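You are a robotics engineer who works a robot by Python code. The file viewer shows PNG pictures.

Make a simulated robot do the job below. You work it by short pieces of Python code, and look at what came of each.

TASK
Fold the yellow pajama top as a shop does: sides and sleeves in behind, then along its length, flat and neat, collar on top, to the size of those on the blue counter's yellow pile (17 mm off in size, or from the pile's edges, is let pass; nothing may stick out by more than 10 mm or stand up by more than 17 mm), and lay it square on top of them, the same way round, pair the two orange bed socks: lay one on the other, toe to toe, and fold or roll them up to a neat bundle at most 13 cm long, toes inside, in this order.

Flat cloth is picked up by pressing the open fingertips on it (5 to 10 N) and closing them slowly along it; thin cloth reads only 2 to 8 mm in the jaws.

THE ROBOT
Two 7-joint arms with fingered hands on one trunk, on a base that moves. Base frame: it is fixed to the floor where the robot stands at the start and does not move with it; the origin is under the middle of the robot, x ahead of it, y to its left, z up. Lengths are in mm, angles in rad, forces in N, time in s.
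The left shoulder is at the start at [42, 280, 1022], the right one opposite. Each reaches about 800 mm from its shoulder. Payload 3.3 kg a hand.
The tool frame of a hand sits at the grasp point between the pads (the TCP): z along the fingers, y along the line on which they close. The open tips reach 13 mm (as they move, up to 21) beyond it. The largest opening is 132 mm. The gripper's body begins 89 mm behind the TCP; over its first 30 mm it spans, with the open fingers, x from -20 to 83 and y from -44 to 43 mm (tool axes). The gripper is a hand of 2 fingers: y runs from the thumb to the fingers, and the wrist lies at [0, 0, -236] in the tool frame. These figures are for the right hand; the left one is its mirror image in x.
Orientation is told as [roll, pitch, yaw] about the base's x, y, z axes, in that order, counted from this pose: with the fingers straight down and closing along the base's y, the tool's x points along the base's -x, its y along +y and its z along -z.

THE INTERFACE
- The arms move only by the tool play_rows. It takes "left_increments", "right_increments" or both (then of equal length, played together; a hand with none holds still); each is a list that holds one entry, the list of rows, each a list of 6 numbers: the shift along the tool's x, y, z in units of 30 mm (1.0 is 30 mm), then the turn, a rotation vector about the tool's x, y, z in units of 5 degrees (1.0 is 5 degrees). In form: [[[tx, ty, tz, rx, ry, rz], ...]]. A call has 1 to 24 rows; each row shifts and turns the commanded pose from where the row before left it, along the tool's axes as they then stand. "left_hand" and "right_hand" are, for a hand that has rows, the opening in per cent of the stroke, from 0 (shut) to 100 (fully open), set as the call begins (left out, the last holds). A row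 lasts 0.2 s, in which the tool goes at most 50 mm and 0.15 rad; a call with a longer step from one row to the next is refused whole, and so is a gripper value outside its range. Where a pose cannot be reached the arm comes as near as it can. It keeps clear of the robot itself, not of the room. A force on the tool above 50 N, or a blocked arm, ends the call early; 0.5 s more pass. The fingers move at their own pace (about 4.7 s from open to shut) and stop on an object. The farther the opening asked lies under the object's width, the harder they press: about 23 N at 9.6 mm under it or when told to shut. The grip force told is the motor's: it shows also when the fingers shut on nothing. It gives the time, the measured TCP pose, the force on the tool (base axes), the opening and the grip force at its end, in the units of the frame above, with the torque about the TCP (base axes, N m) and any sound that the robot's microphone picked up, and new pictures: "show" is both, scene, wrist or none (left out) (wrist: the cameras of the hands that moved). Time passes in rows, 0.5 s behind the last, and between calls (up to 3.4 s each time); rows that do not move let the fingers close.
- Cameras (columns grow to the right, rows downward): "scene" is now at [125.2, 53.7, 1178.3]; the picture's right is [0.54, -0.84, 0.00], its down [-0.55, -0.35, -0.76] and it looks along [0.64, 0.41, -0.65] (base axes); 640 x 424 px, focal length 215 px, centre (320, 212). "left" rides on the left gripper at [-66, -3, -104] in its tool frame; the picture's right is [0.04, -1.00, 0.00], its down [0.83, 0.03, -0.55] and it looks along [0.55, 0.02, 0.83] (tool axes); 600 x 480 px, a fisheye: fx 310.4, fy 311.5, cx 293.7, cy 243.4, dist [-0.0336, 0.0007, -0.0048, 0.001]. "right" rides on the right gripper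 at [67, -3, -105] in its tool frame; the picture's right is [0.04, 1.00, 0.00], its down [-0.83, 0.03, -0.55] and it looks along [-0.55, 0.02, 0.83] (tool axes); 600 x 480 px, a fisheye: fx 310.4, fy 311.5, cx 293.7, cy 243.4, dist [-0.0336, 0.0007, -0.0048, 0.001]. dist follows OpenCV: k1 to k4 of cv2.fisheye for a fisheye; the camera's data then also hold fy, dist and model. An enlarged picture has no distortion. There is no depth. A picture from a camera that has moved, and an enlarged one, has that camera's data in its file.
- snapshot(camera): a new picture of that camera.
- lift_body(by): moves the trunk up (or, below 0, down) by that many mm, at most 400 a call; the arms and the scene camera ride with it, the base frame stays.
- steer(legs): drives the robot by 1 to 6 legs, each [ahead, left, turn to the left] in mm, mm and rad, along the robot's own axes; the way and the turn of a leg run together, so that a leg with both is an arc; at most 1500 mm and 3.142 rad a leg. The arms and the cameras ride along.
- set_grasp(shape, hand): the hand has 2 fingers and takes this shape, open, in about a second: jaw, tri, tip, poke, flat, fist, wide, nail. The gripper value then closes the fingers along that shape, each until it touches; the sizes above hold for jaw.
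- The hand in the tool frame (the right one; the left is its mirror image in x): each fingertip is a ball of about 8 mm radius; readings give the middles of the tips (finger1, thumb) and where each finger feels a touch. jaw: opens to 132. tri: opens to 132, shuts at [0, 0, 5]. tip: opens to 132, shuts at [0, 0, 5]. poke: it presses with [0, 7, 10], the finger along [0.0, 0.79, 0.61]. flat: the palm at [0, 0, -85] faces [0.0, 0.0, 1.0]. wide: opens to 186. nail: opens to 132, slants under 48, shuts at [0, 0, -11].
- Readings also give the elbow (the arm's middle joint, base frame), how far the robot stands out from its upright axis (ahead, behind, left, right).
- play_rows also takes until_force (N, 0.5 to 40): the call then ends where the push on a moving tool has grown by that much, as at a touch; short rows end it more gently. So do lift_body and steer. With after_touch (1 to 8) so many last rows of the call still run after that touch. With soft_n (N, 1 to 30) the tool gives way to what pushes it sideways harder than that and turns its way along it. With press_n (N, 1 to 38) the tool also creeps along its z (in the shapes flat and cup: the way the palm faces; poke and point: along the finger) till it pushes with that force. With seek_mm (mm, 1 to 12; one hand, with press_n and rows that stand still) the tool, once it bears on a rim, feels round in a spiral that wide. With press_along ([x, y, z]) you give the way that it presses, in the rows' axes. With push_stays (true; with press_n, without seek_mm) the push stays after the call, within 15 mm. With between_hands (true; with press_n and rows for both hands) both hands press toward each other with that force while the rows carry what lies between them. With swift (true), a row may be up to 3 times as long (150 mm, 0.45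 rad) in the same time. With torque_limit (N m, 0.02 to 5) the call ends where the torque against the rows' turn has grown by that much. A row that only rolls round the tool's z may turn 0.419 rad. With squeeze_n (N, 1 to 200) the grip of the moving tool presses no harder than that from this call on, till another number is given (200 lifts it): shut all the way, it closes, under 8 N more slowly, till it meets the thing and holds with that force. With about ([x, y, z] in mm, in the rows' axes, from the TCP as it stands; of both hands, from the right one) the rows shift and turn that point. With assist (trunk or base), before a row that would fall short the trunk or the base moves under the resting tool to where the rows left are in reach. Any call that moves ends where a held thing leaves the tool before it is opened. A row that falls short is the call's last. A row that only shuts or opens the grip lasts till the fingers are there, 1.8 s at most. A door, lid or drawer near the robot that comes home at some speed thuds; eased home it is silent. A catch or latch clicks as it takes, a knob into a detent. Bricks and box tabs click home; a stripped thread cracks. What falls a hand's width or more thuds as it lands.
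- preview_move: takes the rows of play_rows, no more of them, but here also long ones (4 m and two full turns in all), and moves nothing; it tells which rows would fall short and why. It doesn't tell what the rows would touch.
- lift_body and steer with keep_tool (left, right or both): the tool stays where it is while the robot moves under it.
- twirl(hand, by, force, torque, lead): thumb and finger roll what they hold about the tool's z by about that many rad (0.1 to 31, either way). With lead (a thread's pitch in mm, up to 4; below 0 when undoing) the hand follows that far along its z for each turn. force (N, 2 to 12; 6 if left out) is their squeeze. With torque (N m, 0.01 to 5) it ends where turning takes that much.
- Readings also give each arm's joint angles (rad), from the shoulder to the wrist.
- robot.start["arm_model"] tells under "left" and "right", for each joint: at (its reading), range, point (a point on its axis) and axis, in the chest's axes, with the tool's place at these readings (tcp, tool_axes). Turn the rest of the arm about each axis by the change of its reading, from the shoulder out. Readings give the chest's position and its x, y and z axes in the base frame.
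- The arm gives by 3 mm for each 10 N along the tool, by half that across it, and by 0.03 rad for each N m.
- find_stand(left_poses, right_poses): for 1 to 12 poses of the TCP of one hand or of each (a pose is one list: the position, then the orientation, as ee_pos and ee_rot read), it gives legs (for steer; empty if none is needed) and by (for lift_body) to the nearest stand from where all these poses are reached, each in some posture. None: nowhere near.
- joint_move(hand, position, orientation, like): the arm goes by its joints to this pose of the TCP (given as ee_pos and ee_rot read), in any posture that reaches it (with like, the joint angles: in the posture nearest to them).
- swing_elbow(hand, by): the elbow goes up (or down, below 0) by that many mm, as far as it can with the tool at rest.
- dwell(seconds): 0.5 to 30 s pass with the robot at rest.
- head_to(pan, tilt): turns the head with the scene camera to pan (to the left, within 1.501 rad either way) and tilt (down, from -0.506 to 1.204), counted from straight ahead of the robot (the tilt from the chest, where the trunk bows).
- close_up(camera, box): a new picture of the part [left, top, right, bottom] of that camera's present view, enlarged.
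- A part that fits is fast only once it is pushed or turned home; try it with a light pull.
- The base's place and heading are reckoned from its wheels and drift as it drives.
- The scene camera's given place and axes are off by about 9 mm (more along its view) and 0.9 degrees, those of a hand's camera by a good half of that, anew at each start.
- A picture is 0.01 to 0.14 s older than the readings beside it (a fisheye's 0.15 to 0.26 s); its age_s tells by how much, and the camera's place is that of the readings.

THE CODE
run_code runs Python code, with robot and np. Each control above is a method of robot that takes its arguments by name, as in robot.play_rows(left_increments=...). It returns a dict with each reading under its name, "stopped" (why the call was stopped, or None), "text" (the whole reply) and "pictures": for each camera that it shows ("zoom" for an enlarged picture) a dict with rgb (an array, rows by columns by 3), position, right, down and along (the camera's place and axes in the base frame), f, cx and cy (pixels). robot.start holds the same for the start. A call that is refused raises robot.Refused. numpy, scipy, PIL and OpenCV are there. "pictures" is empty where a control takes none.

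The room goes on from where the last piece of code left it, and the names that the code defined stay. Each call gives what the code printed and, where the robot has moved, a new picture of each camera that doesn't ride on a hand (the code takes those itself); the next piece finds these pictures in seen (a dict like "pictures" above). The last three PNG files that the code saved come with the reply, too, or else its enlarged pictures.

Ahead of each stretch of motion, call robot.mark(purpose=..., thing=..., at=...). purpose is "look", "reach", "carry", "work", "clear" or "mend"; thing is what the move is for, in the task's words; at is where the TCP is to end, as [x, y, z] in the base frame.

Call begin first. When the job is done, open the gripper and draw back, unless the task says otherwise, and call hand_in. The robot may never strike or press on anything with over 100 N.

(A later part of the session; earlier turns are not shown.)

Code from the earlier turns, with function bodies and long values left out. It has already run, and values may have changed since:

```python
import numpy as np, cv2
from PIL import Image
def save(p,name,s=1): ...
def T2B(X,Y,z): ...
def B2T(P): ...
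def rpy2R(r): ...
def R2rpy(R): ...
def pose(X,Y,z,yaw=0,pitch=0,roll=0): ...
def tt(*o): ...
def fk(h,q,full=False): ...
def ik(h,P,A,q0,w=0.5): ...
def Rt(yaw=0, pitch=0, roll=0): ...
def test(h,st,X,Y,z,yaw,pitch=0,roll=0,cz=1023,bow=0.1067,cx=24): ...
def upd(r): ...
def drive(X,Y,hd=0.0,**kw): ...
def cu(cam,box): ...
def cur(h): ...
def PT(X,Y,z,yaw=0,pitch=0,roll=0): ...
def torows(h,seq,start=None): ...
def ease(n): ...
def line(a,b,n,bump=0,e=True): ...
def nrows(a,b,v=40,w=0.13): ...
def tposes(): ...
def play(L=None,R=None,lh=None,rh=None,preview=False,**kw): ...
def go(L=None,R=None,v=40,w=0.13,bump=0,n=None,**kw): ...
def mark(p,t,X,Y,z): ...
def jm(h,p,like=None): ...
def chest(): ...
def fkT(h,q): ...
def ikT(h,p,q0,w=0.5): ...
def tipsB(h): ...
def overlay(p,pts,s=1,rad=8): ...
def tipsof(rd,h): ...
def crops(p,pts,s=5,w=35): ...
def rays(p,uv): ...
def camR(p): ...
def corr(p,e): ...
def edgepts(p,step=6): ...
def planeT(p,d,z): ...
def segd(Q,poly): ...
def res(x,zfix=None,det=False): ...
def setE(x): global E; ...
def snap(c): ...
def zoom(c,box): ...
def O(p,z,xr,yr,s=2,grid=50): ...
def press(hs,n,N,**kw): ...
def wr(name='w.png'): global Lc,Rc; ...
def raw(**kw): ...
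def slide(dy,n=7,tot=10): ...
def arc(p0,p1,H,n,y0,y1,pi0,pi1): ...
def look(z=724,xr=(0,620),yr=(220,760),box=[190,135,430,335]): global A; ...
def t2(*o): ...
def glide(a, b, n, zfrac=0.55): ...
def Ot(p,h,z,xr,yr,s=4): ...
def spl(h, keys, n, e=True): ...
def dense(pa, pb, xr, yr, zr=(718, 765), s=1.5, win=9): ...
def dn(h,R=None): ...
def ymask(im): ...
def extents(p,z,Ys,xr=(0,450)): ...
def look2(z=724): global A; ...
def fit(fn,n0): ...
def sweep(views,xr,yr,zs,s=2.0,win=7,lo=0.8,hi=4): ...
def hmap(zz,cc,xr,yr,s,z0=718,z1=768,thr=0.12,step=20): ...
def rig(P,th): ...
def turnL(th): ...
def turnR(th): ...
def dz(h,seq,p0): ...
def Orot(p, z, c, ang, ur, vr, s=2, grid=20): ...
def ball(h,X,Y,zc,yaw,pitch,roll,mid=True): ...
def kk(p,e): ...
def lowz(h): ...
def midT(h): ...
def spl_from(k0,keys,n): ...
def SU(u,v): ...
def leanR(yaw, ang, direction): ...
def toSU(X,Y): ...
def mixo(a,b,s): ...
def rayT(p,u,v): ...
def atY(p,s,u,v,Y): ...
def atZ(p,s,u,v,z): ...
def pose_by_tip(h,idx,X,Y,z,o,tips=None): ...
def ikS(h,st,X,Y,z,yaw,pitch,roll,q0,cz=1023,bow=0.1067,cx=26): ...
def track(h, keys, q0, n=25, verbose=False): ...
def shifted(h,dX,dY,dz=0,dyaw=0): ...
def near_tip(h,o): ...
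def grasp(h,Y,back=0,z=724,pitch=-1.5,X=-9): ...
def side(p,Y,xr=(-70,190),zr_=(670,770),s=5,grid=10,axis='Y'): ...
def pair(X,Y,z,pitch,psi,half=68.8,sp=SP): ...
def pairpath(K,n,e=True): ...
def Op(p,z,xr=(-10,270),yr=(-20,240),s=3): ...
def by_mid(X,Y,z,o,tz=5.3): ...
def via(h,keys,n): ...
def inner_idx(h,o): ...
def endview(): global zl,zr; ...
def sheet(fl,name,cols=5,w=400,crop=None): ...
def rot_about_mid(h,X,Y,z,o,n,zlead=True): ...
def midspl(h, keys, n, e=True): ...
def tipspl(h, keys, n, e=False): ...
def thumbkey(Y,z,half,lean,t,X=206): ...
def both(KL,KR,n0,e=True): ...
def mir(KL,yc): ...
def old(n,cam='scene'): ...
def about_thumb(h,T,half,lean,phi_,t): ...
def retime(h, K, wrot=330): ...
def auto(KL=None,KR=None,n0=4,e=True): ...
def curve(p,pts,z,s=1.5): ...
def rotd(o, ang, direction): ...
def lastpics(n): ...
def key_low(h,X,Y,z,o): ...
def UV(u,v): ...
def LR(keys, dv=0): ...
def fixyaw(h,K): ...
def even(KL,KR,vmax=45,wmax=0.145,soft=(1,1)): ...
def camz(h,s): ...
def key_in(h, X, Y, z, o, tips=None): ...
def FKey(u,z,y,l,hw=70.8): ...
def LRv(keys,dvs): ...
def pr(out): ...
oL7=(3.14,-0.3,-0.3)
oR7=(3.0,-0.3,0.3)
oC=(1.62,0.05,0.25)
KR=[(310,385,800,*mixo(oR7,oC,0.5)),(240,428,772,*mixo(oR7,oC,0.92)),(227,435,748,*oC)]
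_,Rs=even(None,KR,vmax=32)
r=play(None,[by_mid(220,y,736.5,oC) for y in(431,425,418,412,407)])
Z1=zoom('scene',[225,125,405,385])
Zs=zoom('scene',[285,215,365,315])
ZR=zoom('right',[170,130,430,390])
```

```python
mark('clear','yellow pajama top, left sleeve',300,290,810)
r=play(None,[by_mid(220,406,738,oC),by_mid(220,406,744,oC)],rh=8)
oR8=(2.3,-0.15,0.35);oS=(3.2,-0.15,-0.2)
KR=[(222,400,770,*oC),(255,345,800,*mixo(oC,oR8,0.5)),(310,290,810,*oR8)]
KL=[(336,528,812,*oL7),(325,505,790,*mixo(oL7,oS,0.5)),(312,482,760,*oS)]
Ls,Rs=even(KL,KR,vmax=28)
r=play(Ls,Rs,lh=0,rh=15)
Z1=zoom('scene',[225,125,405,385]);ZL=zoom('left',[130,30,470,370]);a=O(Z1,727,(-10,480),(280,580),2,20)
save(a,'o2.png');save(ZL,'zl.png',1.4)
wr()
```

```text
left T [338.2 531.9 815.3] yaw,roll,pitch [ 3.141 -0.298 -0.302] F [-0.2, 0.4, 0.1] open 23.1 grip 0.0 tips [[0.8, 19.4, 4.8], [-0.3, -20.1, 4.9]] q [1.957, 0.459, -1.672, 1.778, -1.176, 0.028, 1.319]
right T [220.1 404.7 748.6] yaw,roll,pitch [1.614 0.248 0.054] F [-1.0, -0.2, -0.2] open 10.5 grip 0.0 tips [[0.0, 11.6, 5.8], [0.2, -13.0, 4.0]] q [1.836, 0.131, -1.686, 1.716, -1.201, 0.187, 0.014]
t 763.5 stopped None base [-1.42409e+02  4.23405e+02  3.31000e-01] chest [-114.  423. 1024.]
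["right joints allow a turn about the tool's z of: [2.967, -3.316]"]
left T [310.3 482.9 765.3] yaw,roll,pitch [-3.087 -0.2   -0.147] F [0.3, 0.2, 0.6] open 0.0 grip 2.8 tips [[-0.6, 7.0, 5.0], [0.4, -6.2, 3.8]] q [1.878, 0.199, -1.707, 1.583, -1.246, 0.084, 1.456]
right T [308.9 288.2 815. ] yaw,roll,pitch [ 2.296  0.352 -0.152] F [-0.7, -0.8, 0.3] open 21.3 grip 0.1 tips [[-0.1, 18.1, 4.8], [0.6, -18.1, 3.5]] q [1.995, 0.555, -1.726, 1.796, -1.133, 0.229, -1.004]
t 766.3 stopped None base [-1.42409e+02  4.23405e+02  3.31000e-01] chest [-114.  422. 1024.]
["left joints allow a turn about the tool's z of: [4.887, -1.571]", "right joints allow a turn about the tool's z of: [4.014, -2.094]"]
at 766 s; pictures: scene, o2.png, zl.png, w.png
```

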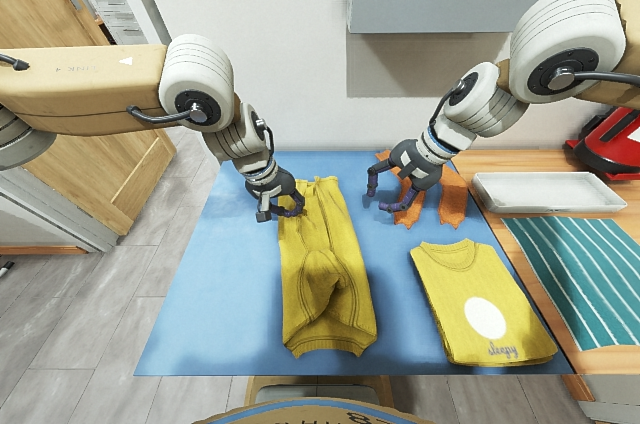

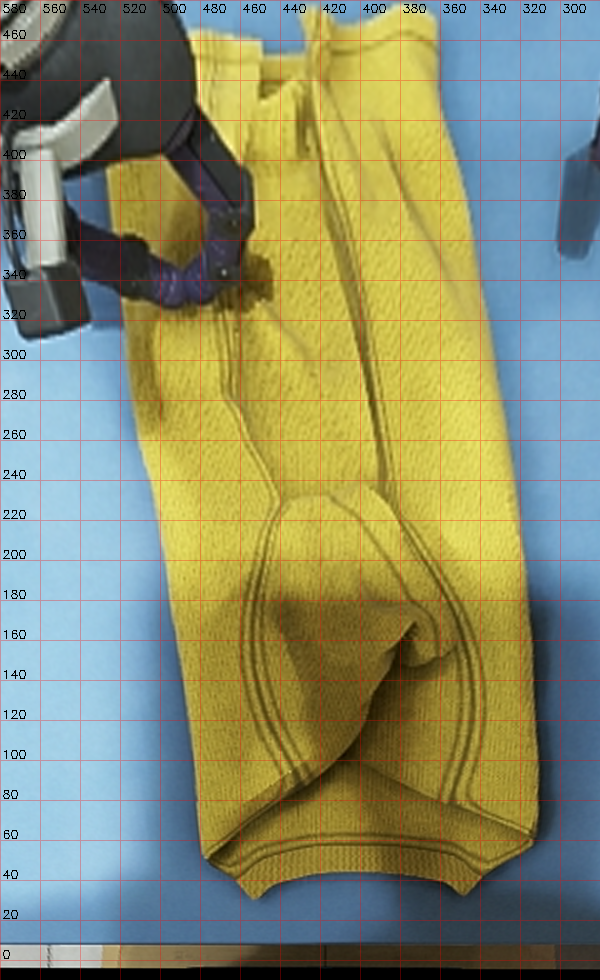

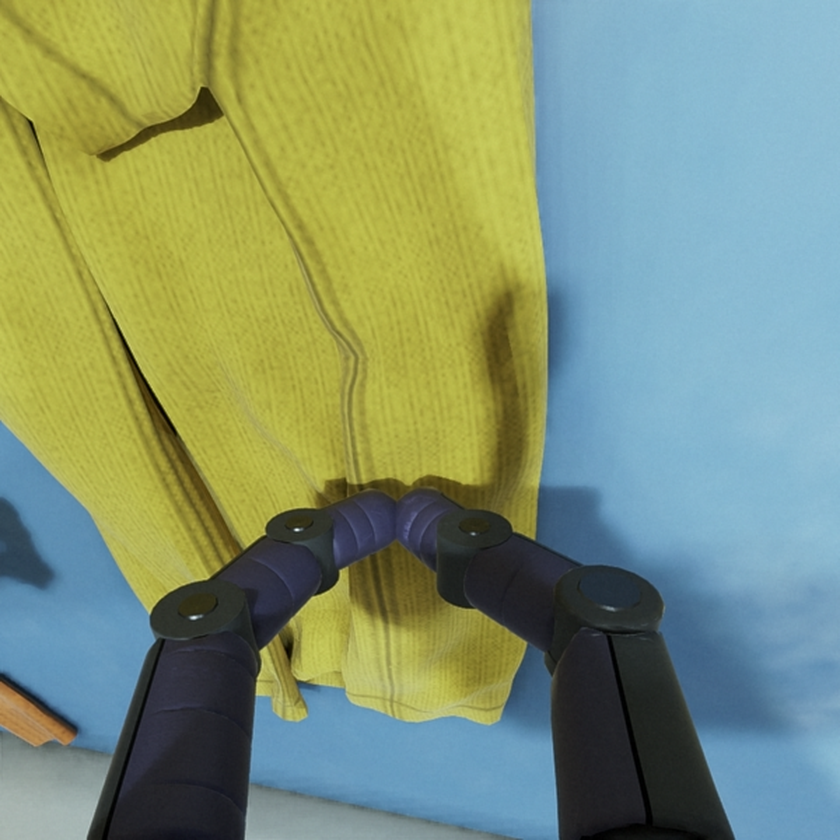

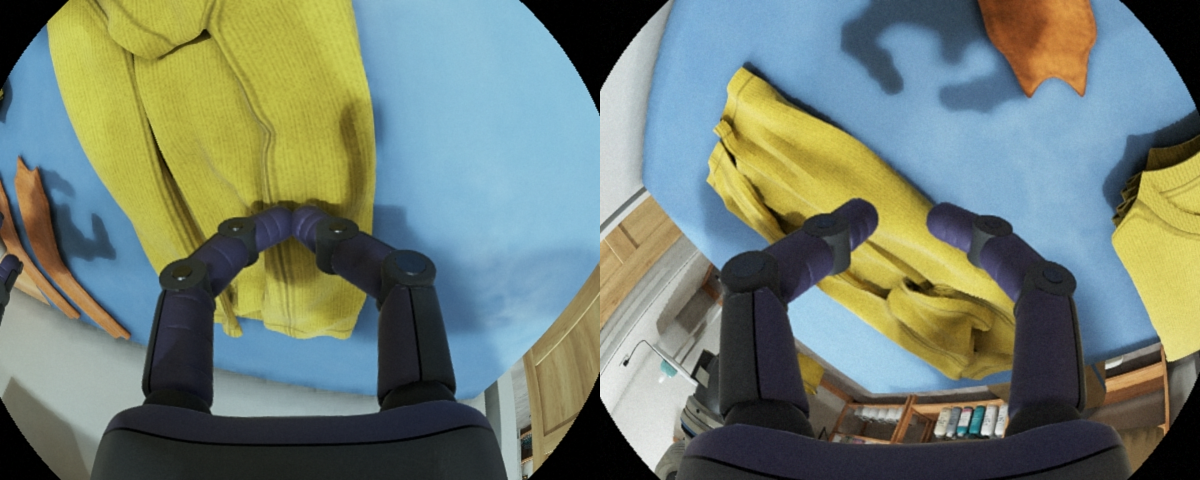

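```python
mark('work','yellow pajama top, left side',303,450,741)
Ls=[by_mid(306,481,748,oS),by_mid(302,480,738,oS),by_mid(301,478,736,oS)]+[by_mid(301+0.12*(478-y),y,736,oS) for y in(472,465,458,452,448)]
r=play(Ls,None)
Z1=zoom('scene',[225,125,405,385]);ZL=zoom('left',[130,30,470,370]);a=O(Z1,727,(-10,480),(280,580),2,20)
save(a,'o2.png');save(ZL,'zl.png',1.4)
```

```text
left T [304.2 449.1 740.5] yaw,roll,pitch [-3.088 -0.201 -0.147] F [0.3, 0.3, -0.2] open 0.0 grip 23.1 tips [[-0.6, 7.0, 5.0], [0.6, -2.8, 3.8]] q [1.824, 0.087, -1.742, 1.506, -1.203, 0.04, 1.484]
right T [309.  288.6 815.5] yaw,roll,pitch [ 2.296  0.352 -0.152] F [-0.8, -0.3, 0.1] open 21.3 grip 0.0 tips [[-0.1, 18.1, 4.8], [0.6, -18.1, 3.5]] q [1.988, 0.552, -1.728, 1.794, -1.129, 0.223, -1.005]
t 768.3 stopped None base [-1.42409e+02  4.23405e+02  3.31000e-01] chest [-115.  422. 1027.]
["left joints allow a turn about the tool's z of: [4.887, -1.571]"]
at 768 s; pictures: scene, o2.png, zl.png
```

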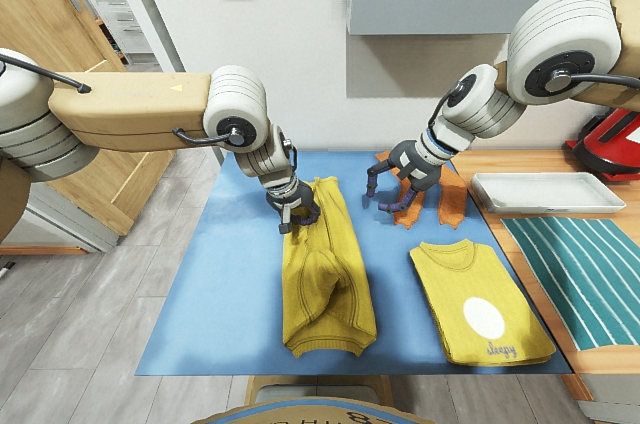

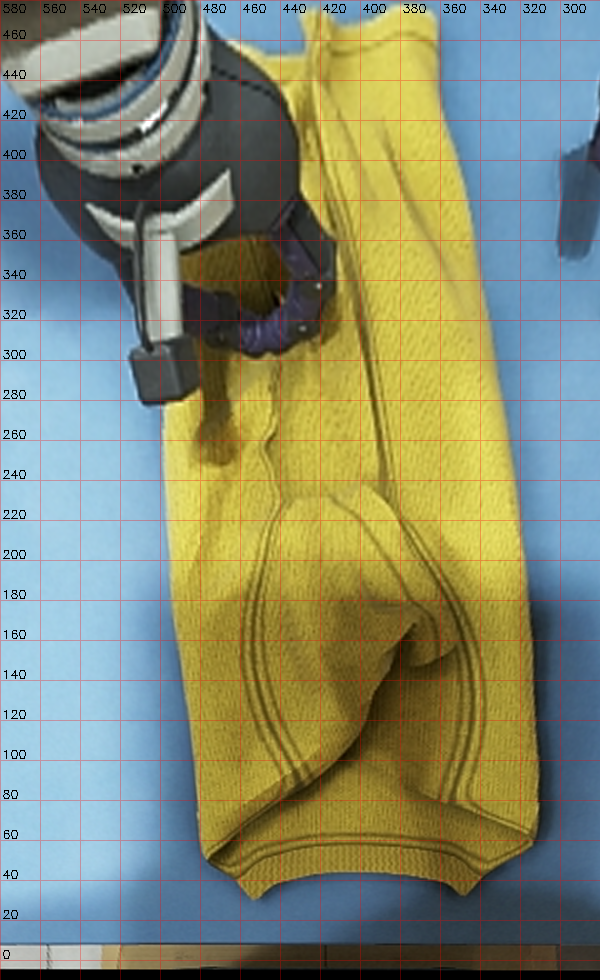

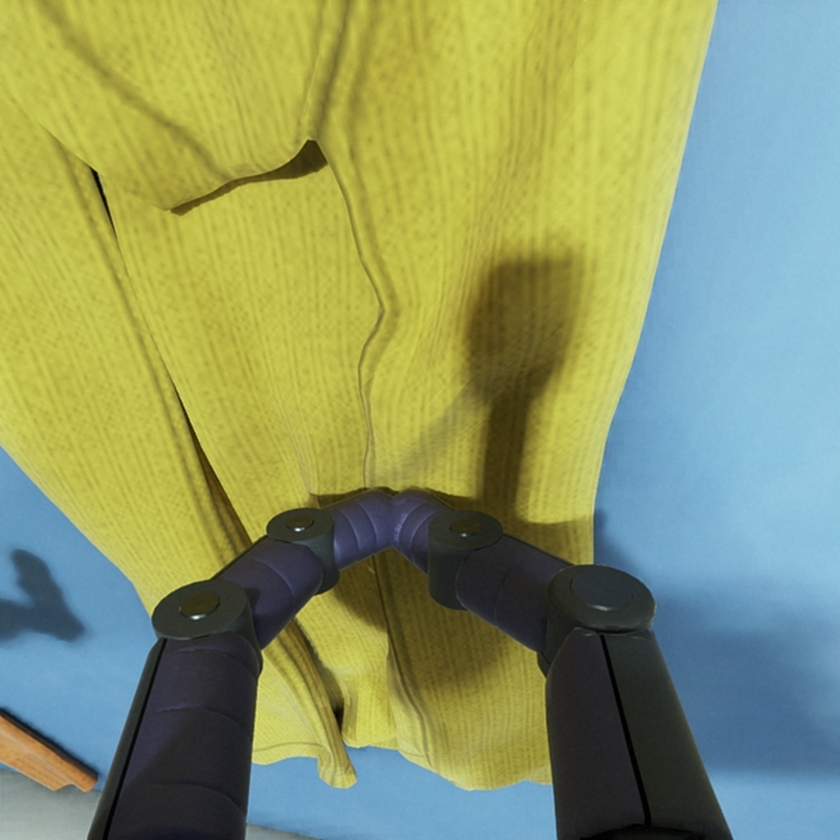

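```python
oS2=(3.2,-0.3,-0.2)
Ls,_=even([(305,448,748,*oS),(335,468,768,*mixo(oS,oS2,0.5)),(378,490,765,*oS2)],None,vmax=24)
r=play(Ls,None)
Z1=zoom('scene',[225,125,405,385]);a=O(Z1,727,(-10,480),(280,580),2,20)
Lc=snap('left');Rc=snap('right');b=O(Lc,729,(-10,480),(280,580),2,20)
save(np.hstack([a,b]),'o2.png')
ZR=zoom('right',[80,50,330,300]);ZL=zoom('left',[130,30,470,370]);save(np.hstack([ZL['rgb'],ZR['rgb']]),'w.png',1.2)
```

```text
left T [376.2 492.6 770.3] yaw,roll,pitch [-3.076 -0.196 -0.304] F [0.0, 0.0, -0.1] open 0.0 grip 3.0 tips [[-0.6, 7.0, 5.0], [0.2, -6.0, 3.8]] q [1.874, 0.188, -1.761, 1.436, -1.162, -0.014, 1.309]
right T [308.9 288.7 815.6] yaw,roll,pitch [ 2.296  0.352 -0.152] F [-0.8, -0.6, 0.3] open 21.3 grip 0.1 tips [[-0.1, 18.1, 4.8], [0.6, -18.1, 3.5]] q [1.988, 0.553, -1.728, 1.794, -1.129, 0.223, -1.005]
t 770.0 stopped None base [-1.42409e+02  4.23405e+02  3.31000e-01] chest [-115.  422. 1027.]
["left joints allow a turn about the tool's z of: [4.712, -1.745]"]
at 770 s; pictures: scene, o2.png, w.png
```

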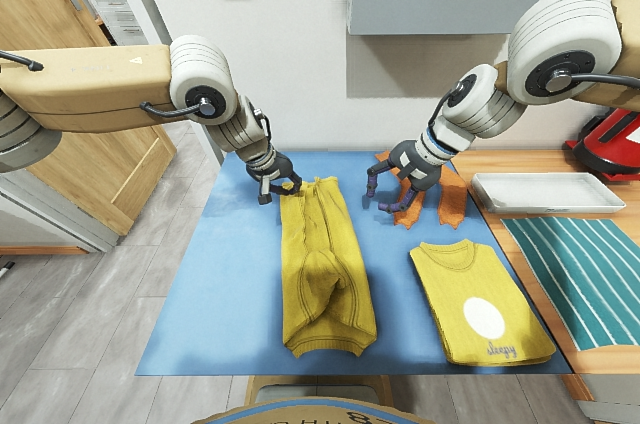

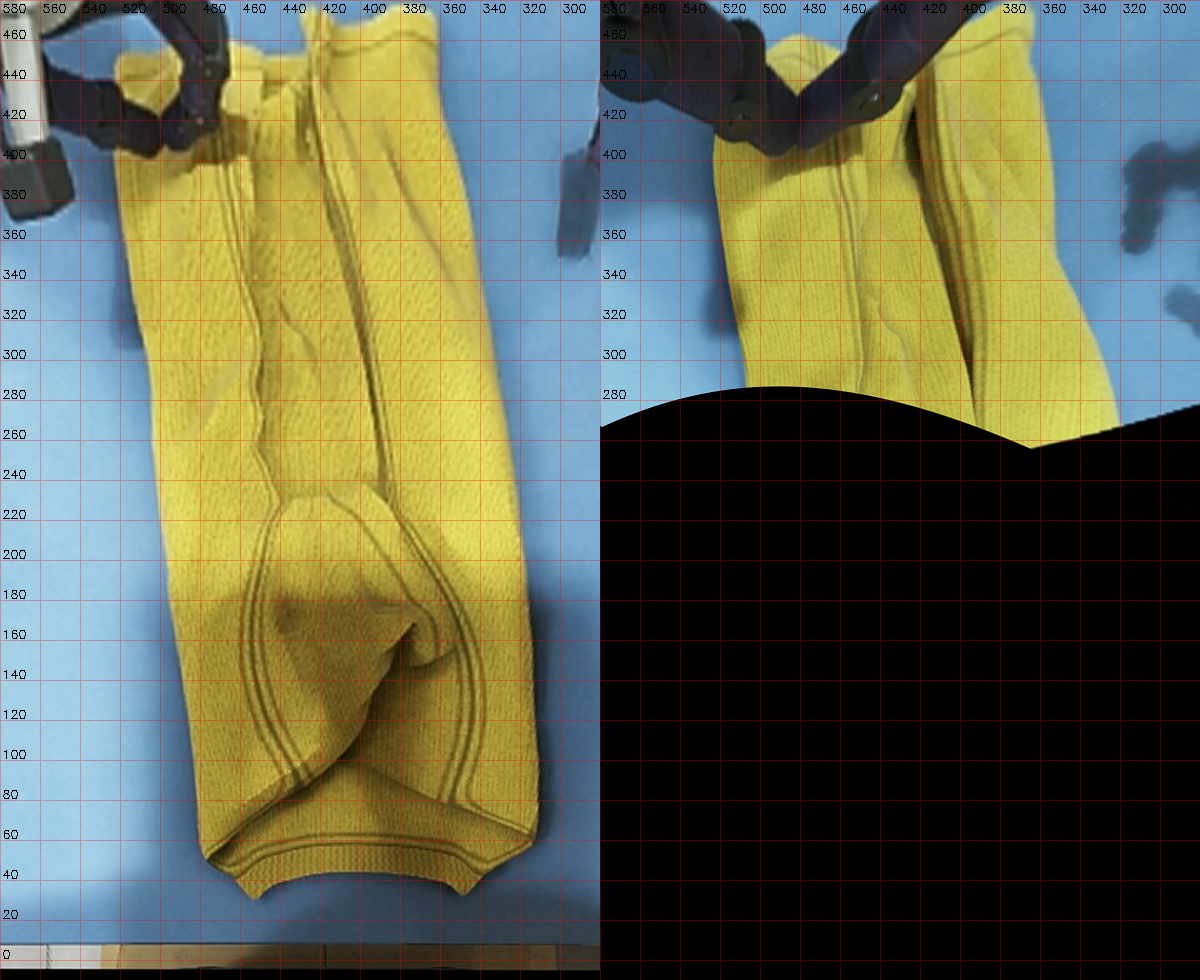

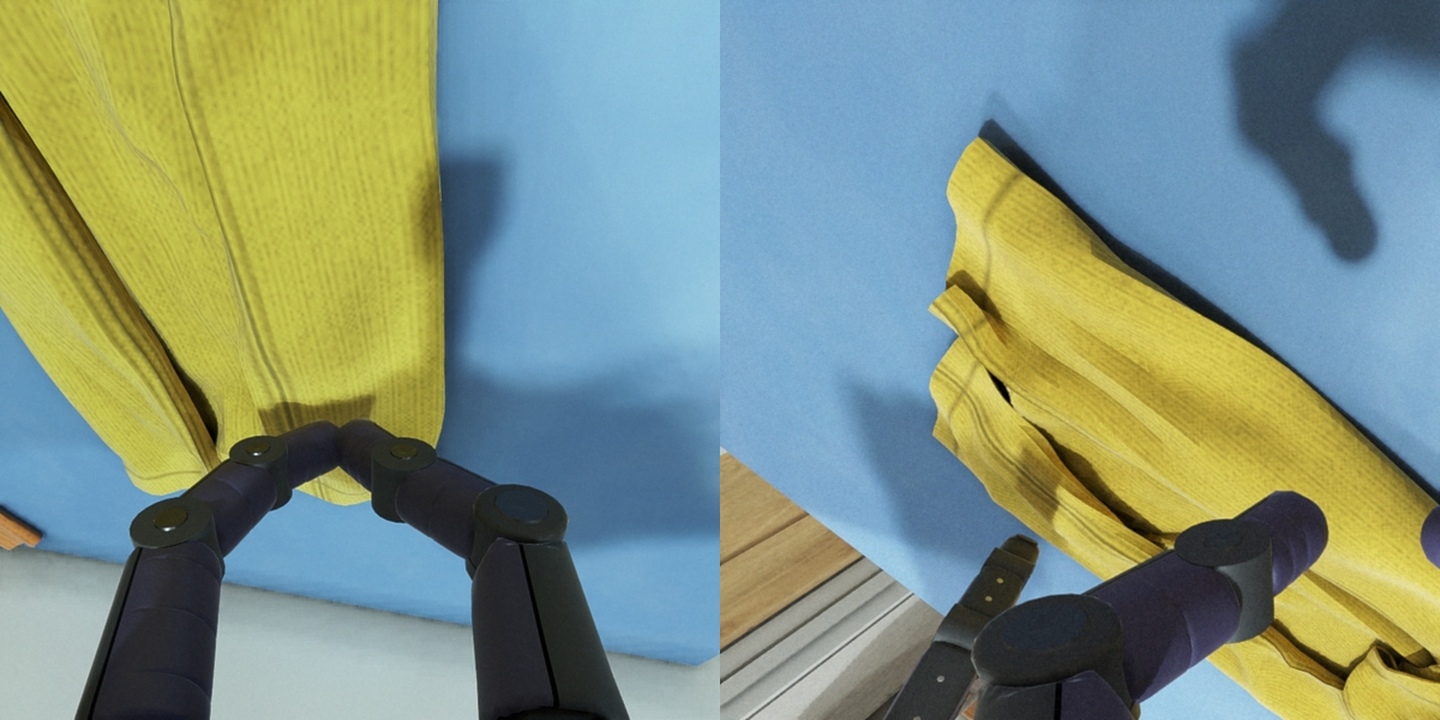

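```python
import glob,os
fl=sorted(glob.glob(os.path.join(os.path.dirname(lastpics(1)[0]) if isinstance(lastpics(1),list) else '.', '*')))
print(len(fl),fl[:5],fl[-5:])
```

```text
pics/1531_scene.png [ -10.  422. 1164.] 215
24 ['./a.png', './b.png', './c.png', './l.png', './now.json'] ['./z4.png', './zl.png', './zr.png', './zr2.png', './zs.png']
at 770 s; pictures: none, as the robot has not moved
```

```python
fl=sorted(glob.glob('pics/*_scene.png'),key=lambda f:int(os.path.basename(f).split('_')[0]))
print(len(fl),[os.path.basename(f).split('_')[0] for f in fl])
def sheet2(fl,name,cols=8,w=240,crop=None):
    ims=[]
    for f in fl:
        im=np.array(Image.open(f).convert('RGB'))
        if crop: im=im[crop[1]:crop[3],crop[0]:crop[2]]
        im=cv2.resize(im,(w,int(w*im.shape[0]/im.shape[1])) if crop else (w,int(w*0.66)));cv2.putText(im,os.path.basename(f).split('_')[0],(4,18),0,0.6,(255,0,0),2);ims.append(im)
    while len(ims)%cols:ims.append(ims[0]*0)
    save(np.vstack([np.hstack(ims[i:i+cols]) for i in range(0,len(ims),cols)]),name)
sheet2(fl[len(fl)//4::3][:56],'s1.png',8,240,(120,100,520,400))
```

```text
276 ['000', '001', '012', '016', '017', '018', '025', '026', '028', '031', '034', '039', '042', '048', '051', '056', '058', '065', '069', '076', '081', '092', '096', '102', '109', '116', '124', '130', '143', '150', '157', '164', '171', '179', '186', '193', '199', '203', '208', '211', '217', '223', '229', '234', '241', '248', '255', '263', '270', '276', '282', '287', '292', '295', '301', '310', '318', '324', '331', '333', '339', '347', '353', '356', '362', '367', '374', '381', '386', '388', '393', '398', '399', '403', '411', '417', '426', '432', '437', '446', '452', '461', '466', '471', '476', '479', '483', '488', '494', '502', '507', '509', '514', '516',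 '520', '529', '535', '541', '546', '552', '560', '565', '570', '575', '580', '585', '595', '600', '605', '610', '615', '619', '628', '632', '634', '642', '647', '655', '660', '665', '666', '670', '671', '675', '683', '689', '699', '705', '711', '717', '718', '721', '726', '731', '739', '744', '752', '754', '761', '766', '767', '773', '776', '777', '783', '785', '791', '797', '799', '803', '806', '810', '819', '827', '833', '841', '847', '853', '857', '860', '864', '875', '881', '887', '893', '898', '905', '910', '916', '922', '928', '934', '938', '944', '951', '957', '963', '970', '972', '973', '979', '981', '987', '995', '1002', '1014', '1019', '1024', '1036', '1038', '1042', '1046', '1051', '1055', '1060', '1064', '1069', '1074', '1079', '1084', '1090', '1096', '1102', '1110', '1111', '1117', '1123', '1128', '1133', '1140', '1142', '1143', '1148', '1153', '1159', '1165', '1174', '1183', '1192', '1198', '1202', '1207', '1211', '1214', '1221', '1227', '1231', '1237', '1241', '1250', '1256', '1261', '1268', '1274', '1277', '1283', '1289', '1294', '1298', '1303', '1309', '1313', '1320', '1324', '1330', '1335', '1341', '1348', '1354', '1363', '1373', '1378', '1383', '1389', '1395', '1400', '1409', '1416', '1424', '1430', '1432', '1437', '1441', '1447', '1456', '1465', '1472', '1480', '1487', '1495', '1503', '1508', '1513', '1520', '1524', '1531']
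at 770 s; pictures: s1.png
```

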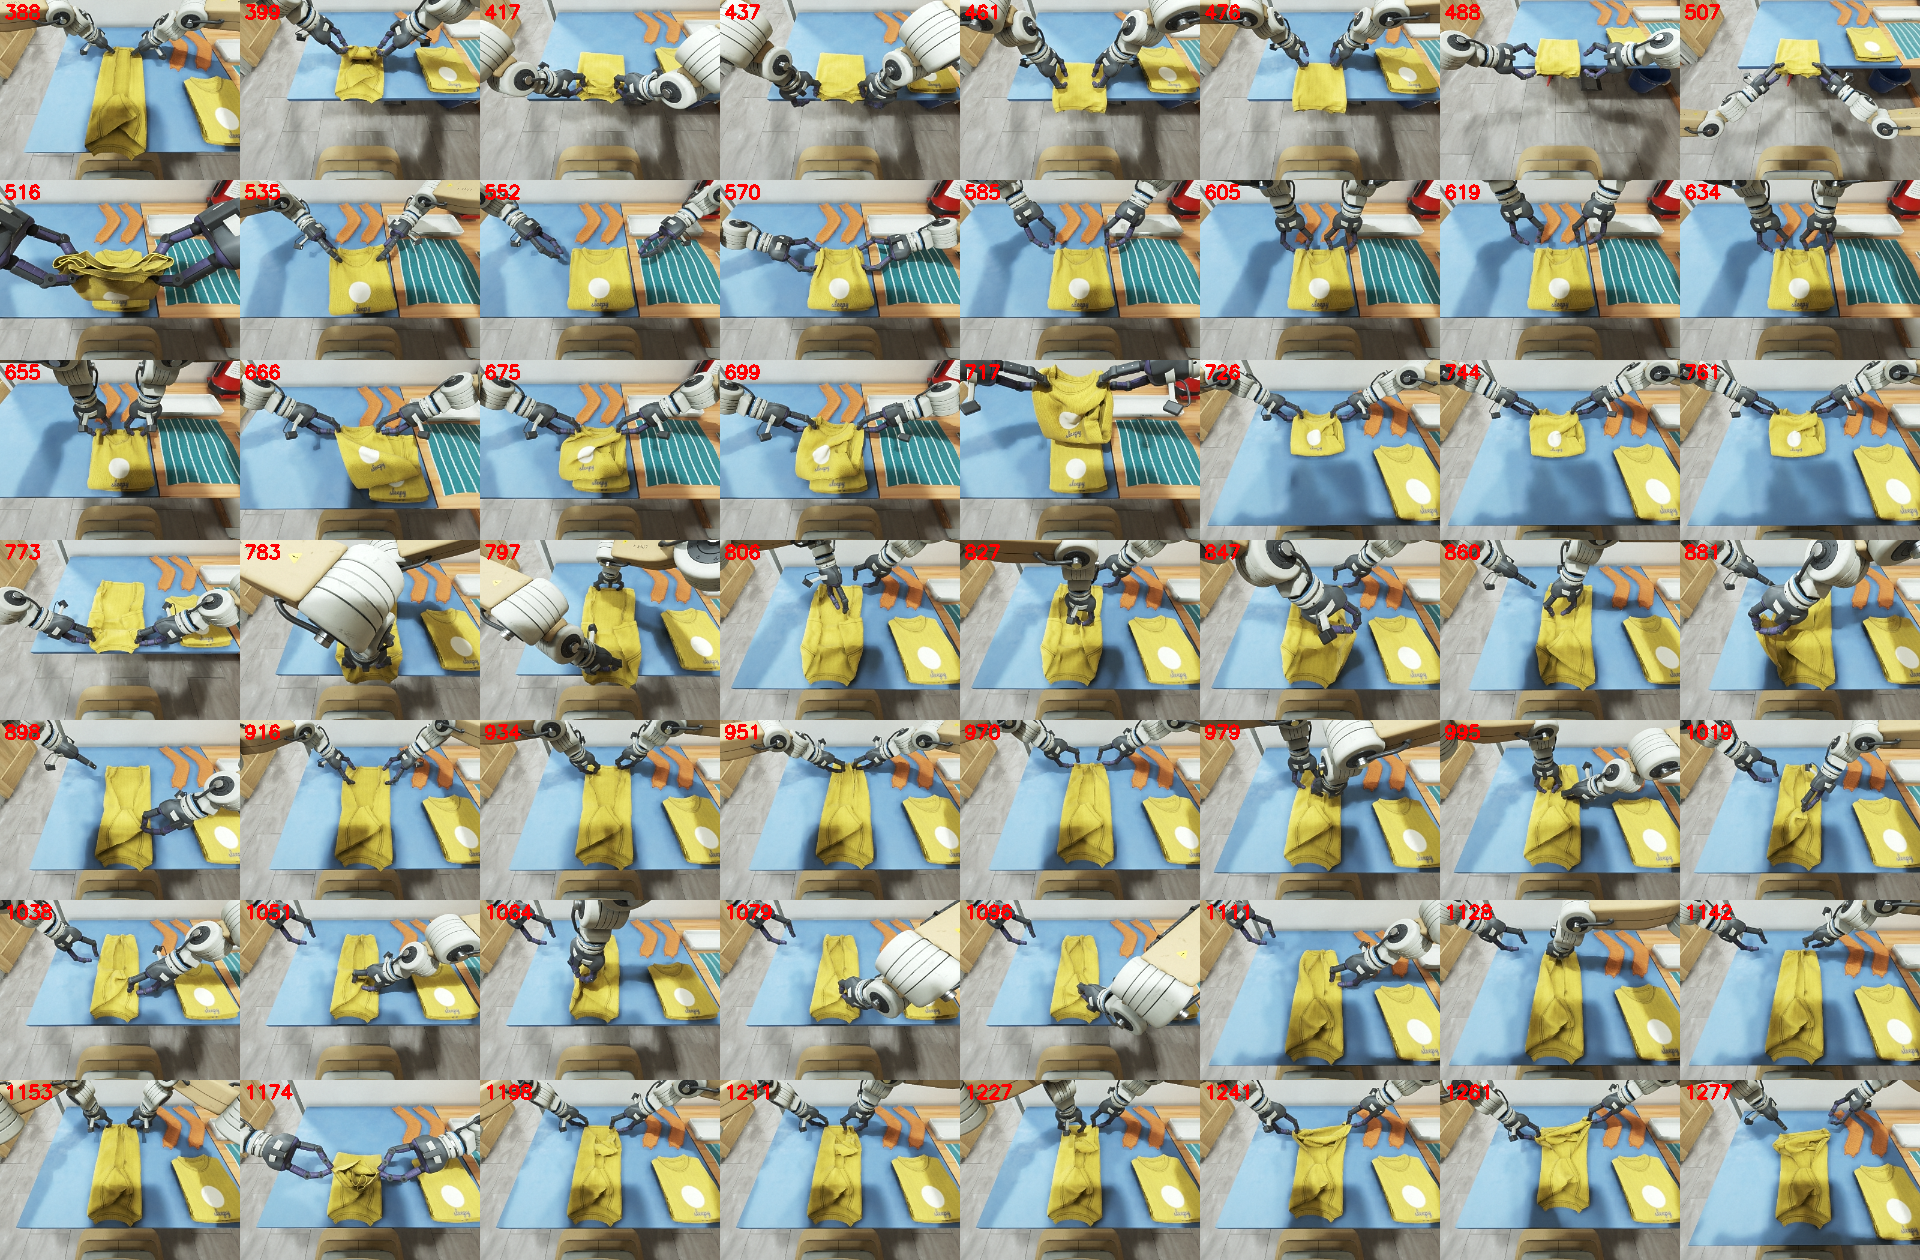

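```python
al=sorted(glob.glob('pics/*.png'),key=lambda f:int(os.path.basename(f).split('_')[0]))
num=lambda f:int(os.path.basename(f).split('_')[0])
sel=[f for f in al if 381<=num(f)<=440]
print([os.path.basename(f)[:-4] for f in sel])
sheet2([f for f in sel if 'scene' not in f][:24],'s1.png',6,330)
sheet2([f for f in sel if 'scene' not in f][24:],'s2.png',6,330)
sheet2([f for f in sel if 'scene' in f],'s3.png',4,480,(140,100,500,340))
```

```text
['381_scene', '383_zoom', '384_zoom', '385_zoom', '386_scene', '388_scene', '390_left', '391_right', '392_zoom', '393_scene', '395_left', '396_right', '397_zoom', '398_scene', '399_scene', '400_left', '401_right', '402_zoom', '403_scene', '404_zoom', '405_zoom', '408_left', '409_right', '410_zoom', '411_scene', '412_zoom', '414_left', '415_right', '416_zoom', '417_scene', '418_zoom', '419_zoom', '420_zoom', '423_zoom', '424_zoom', '425_zoom', '426_scene', '429_zoom', '430_zoom', '431_zoom', '432_scene', '434_zoom', '435_zoom', '436_zoom', '437_scene', '438_left', '439_right', '440_zoom']
at 770 s; pictures: s1.png, s2.png, s3.png
```

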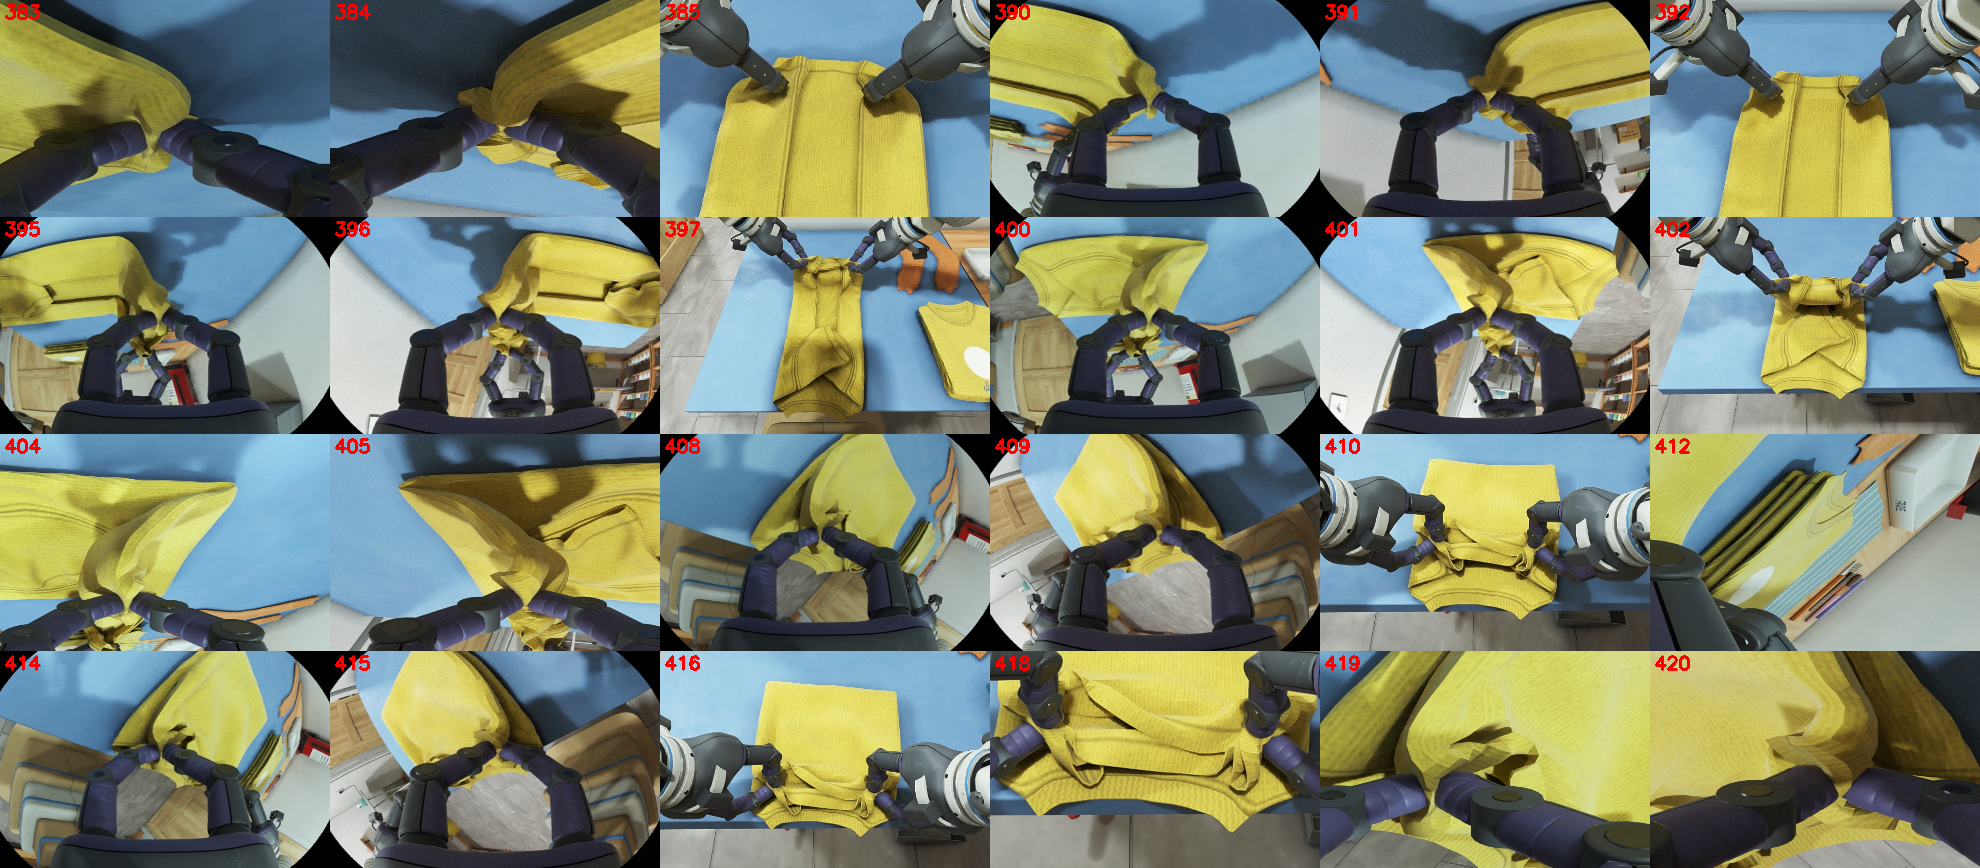

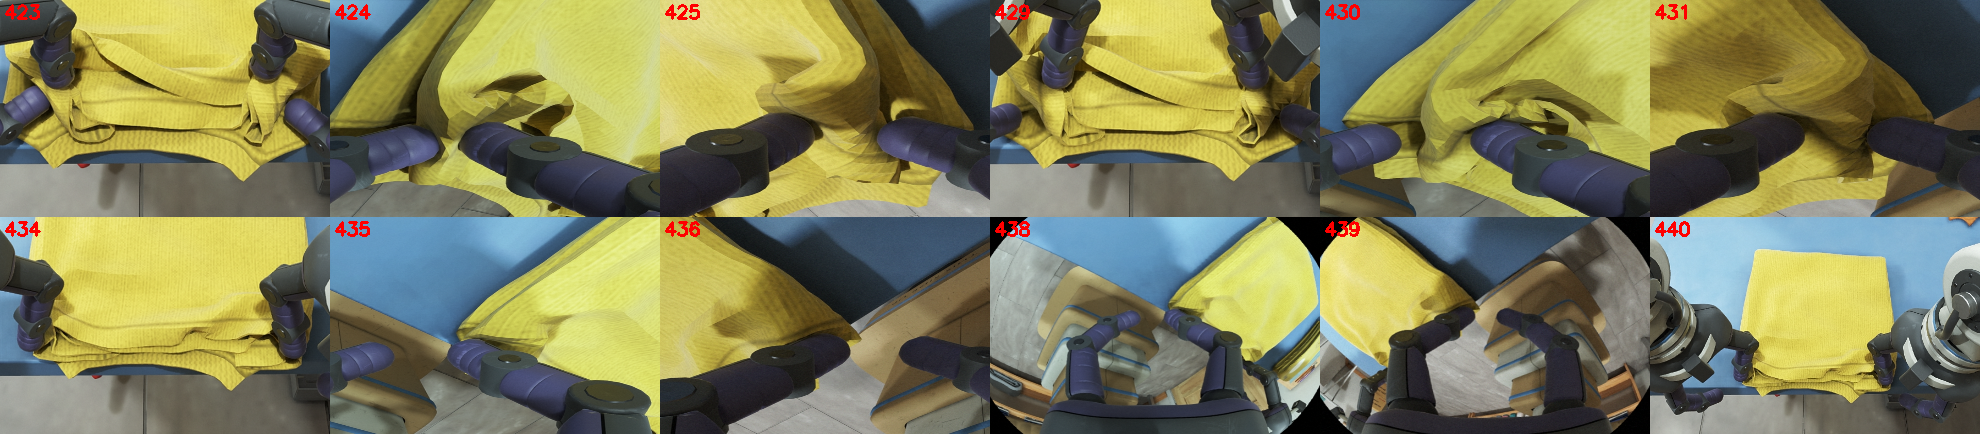

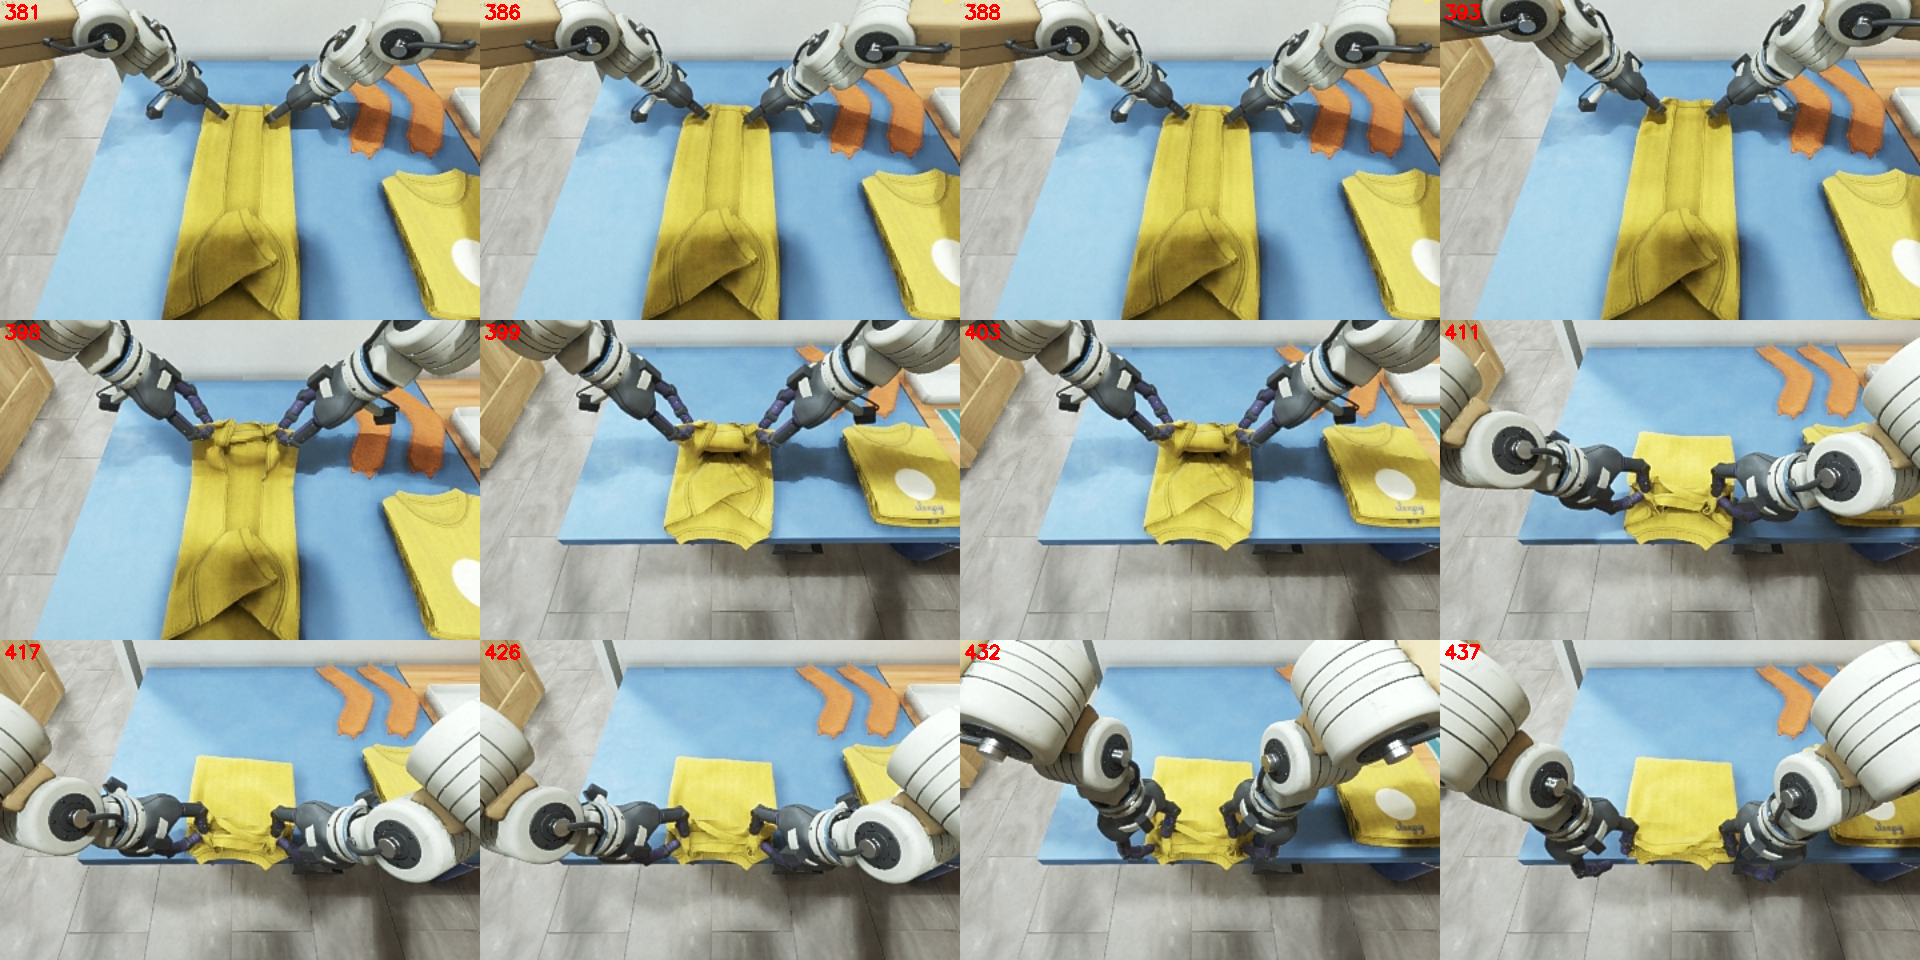

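```python
def hemo(aL,aR,lean): 
    return leanR(np.pi/2+aL,lean,np.pi/2+aL),leanR(np.pi/2+aR,lean,-np.pi/2+aR)
for aL,aR,lean in[(0.15,-0.08,0.55),(0.22,-0.14,0.55),(0.3,-0.2,0.55),(0.3,-0.25,0.6)]:
    oa,ob=hemo(aL,aR,lean)
    KL=[(400,500,790,*mixo(oS2,oa,0.5)),(424,482,765,*oa),(424,482,729,*oa)];KR=[(380,350,800,*mixo(oR8,ob,0.5)),(431,398,765,*ob),(431,398,729,*ob)]
    Ls,Rs=even(KL,KR,vmax=40)
    print(aL,aR,lean,np.round(oa,2),np.round(ob,2),len(Ls),round(camz('left',Ls)),round(camz('right',Rs)));r=play(Ls,Rs,preview=True)
```

```text
0.15 -0.08 0.55 [ 1.75 -0.09 -0.54] [ 1.48 -0.05  0.55] 13 776 776
every row is in reach
left fingertips at the last pose, as now bent (base frame): [[650.0, 619.0, 730.0], [661.0, 625.0, 731.0]]
right fingertips at the last pose, as now bent (base frame): [[672.0, 541.0, 729.0], [707.0, 550.0, 730.0]]
0.22 -0.14 0.55 [ 1.83 -0.13 -0.54] [ 1.41 -0.09  0.54] 12 776 776
every row is in reach
left fingertips at the last pose, as now bent (base frame): [[650.0, 618.0, 730.0], [661.0, 626.0, 731.0]]
right fingertips at the last pose, as now bent (base frame): [[672.0, 543.0, 729.0], [708.0, 549.0, 730.0]]
0.3 -0.2 0.55 [ 1.92 -0.18 -0.52] [ 1.34 -0.12  0.54] 12 776 776
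every row is in reach
left fingertips at the last pose, as now bent (base frame): [[650.0, 618.0, 730.0], [660.0, 626.0, 731.0]]
right fingertips at the last pose, as now bent (base frame): [[672.0, 544.0, 729.0], [708.0, 548.0, 730.0]]
0.3 -0.25 0.6 [ 1.93 -0.2  -0.57] [ 1.27 -0.17  0.58] 12 769 769
every row is in reach
left fingertips at the last pose, as now bent (base frame): [[650.0, 618.0, 730.0], [660.0, 626.0, 731.0]]
right fingertips at the last pose, as now bent (base frame): [[672.0, 545.0, 729.0], [708.0, 547.0, 730.0]]
at 770 s; pictures: scene
```

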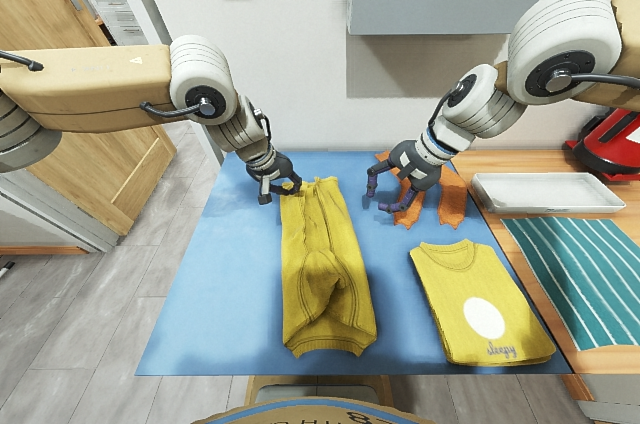

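```python
oa,ob=hemo(0.2,-0.1,0.55)
mark('reach','yellow pajama top, hem',424,484,735)
KL=[(402,496,782,*mixo(oS2,oa,0.5)),(422,488,762,*oa)];KR=[(380,345,795,*mixo(oR8,ob,0.5)),(429,392,762,*ob)]
Ls,Rs=even(KL,KR,vmax=30)
r=play(Ls,Rs,lh=21,rh=21)
Z2=zoom('scene',[265,150,375,240]);save(Z2,'z2.png',1.5)
ZR=zoom('right',[130,60,470,400]);ZL=zoom('left',[130,60,470,400]);save(np.hstack([ZL['rgb'],ZR['rgb']]),'w.png',1.3)
save(np.hstack([Ot(ZL,'left',730,(370,490),(420,550),5),Ot(ZR,'right',730,(370,490),(335,465),5)]),'o.png')
```

```text
left T [421.3 489.3 767. ] yaw,roll,pitch [ 1.8   -0.542 -0.124] F [-0.1, 0.4, 0.2] open 27.9 grip 0.1 tips [[-0.5, 23.5, 5.5], [0.4, -23.6, 5.7]] q [1.88, 0.213, -2.066, 1.063, -0.674, 0.592, -0.225]
right T [429.3 388.9 766.8] yaw,roll,pitch [ 1.464  0.547 -0.059] F [-0.9, -0.4, 0.4] open 28.8 grip 0.2 tips [[-0.1, 21.5, 4.6], [-0.6, -22.2, 3.7]] q [1.759, -0.098, -1.955, 0.452, -1.007, 0.787, -0.668]
t 773.3 stopped None base [-1.42409e+02  4.23405e+02  3.31000e-01] chest [-114.  423. 1025.]
["left joints allow a turn about the tool's z of: [3.142, -4.189]", "right joints allow a turn about the tool's z of: [3.665, -3.142]"]
at 773 s; pictures: scene, z2.png, w.png, o.png
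```

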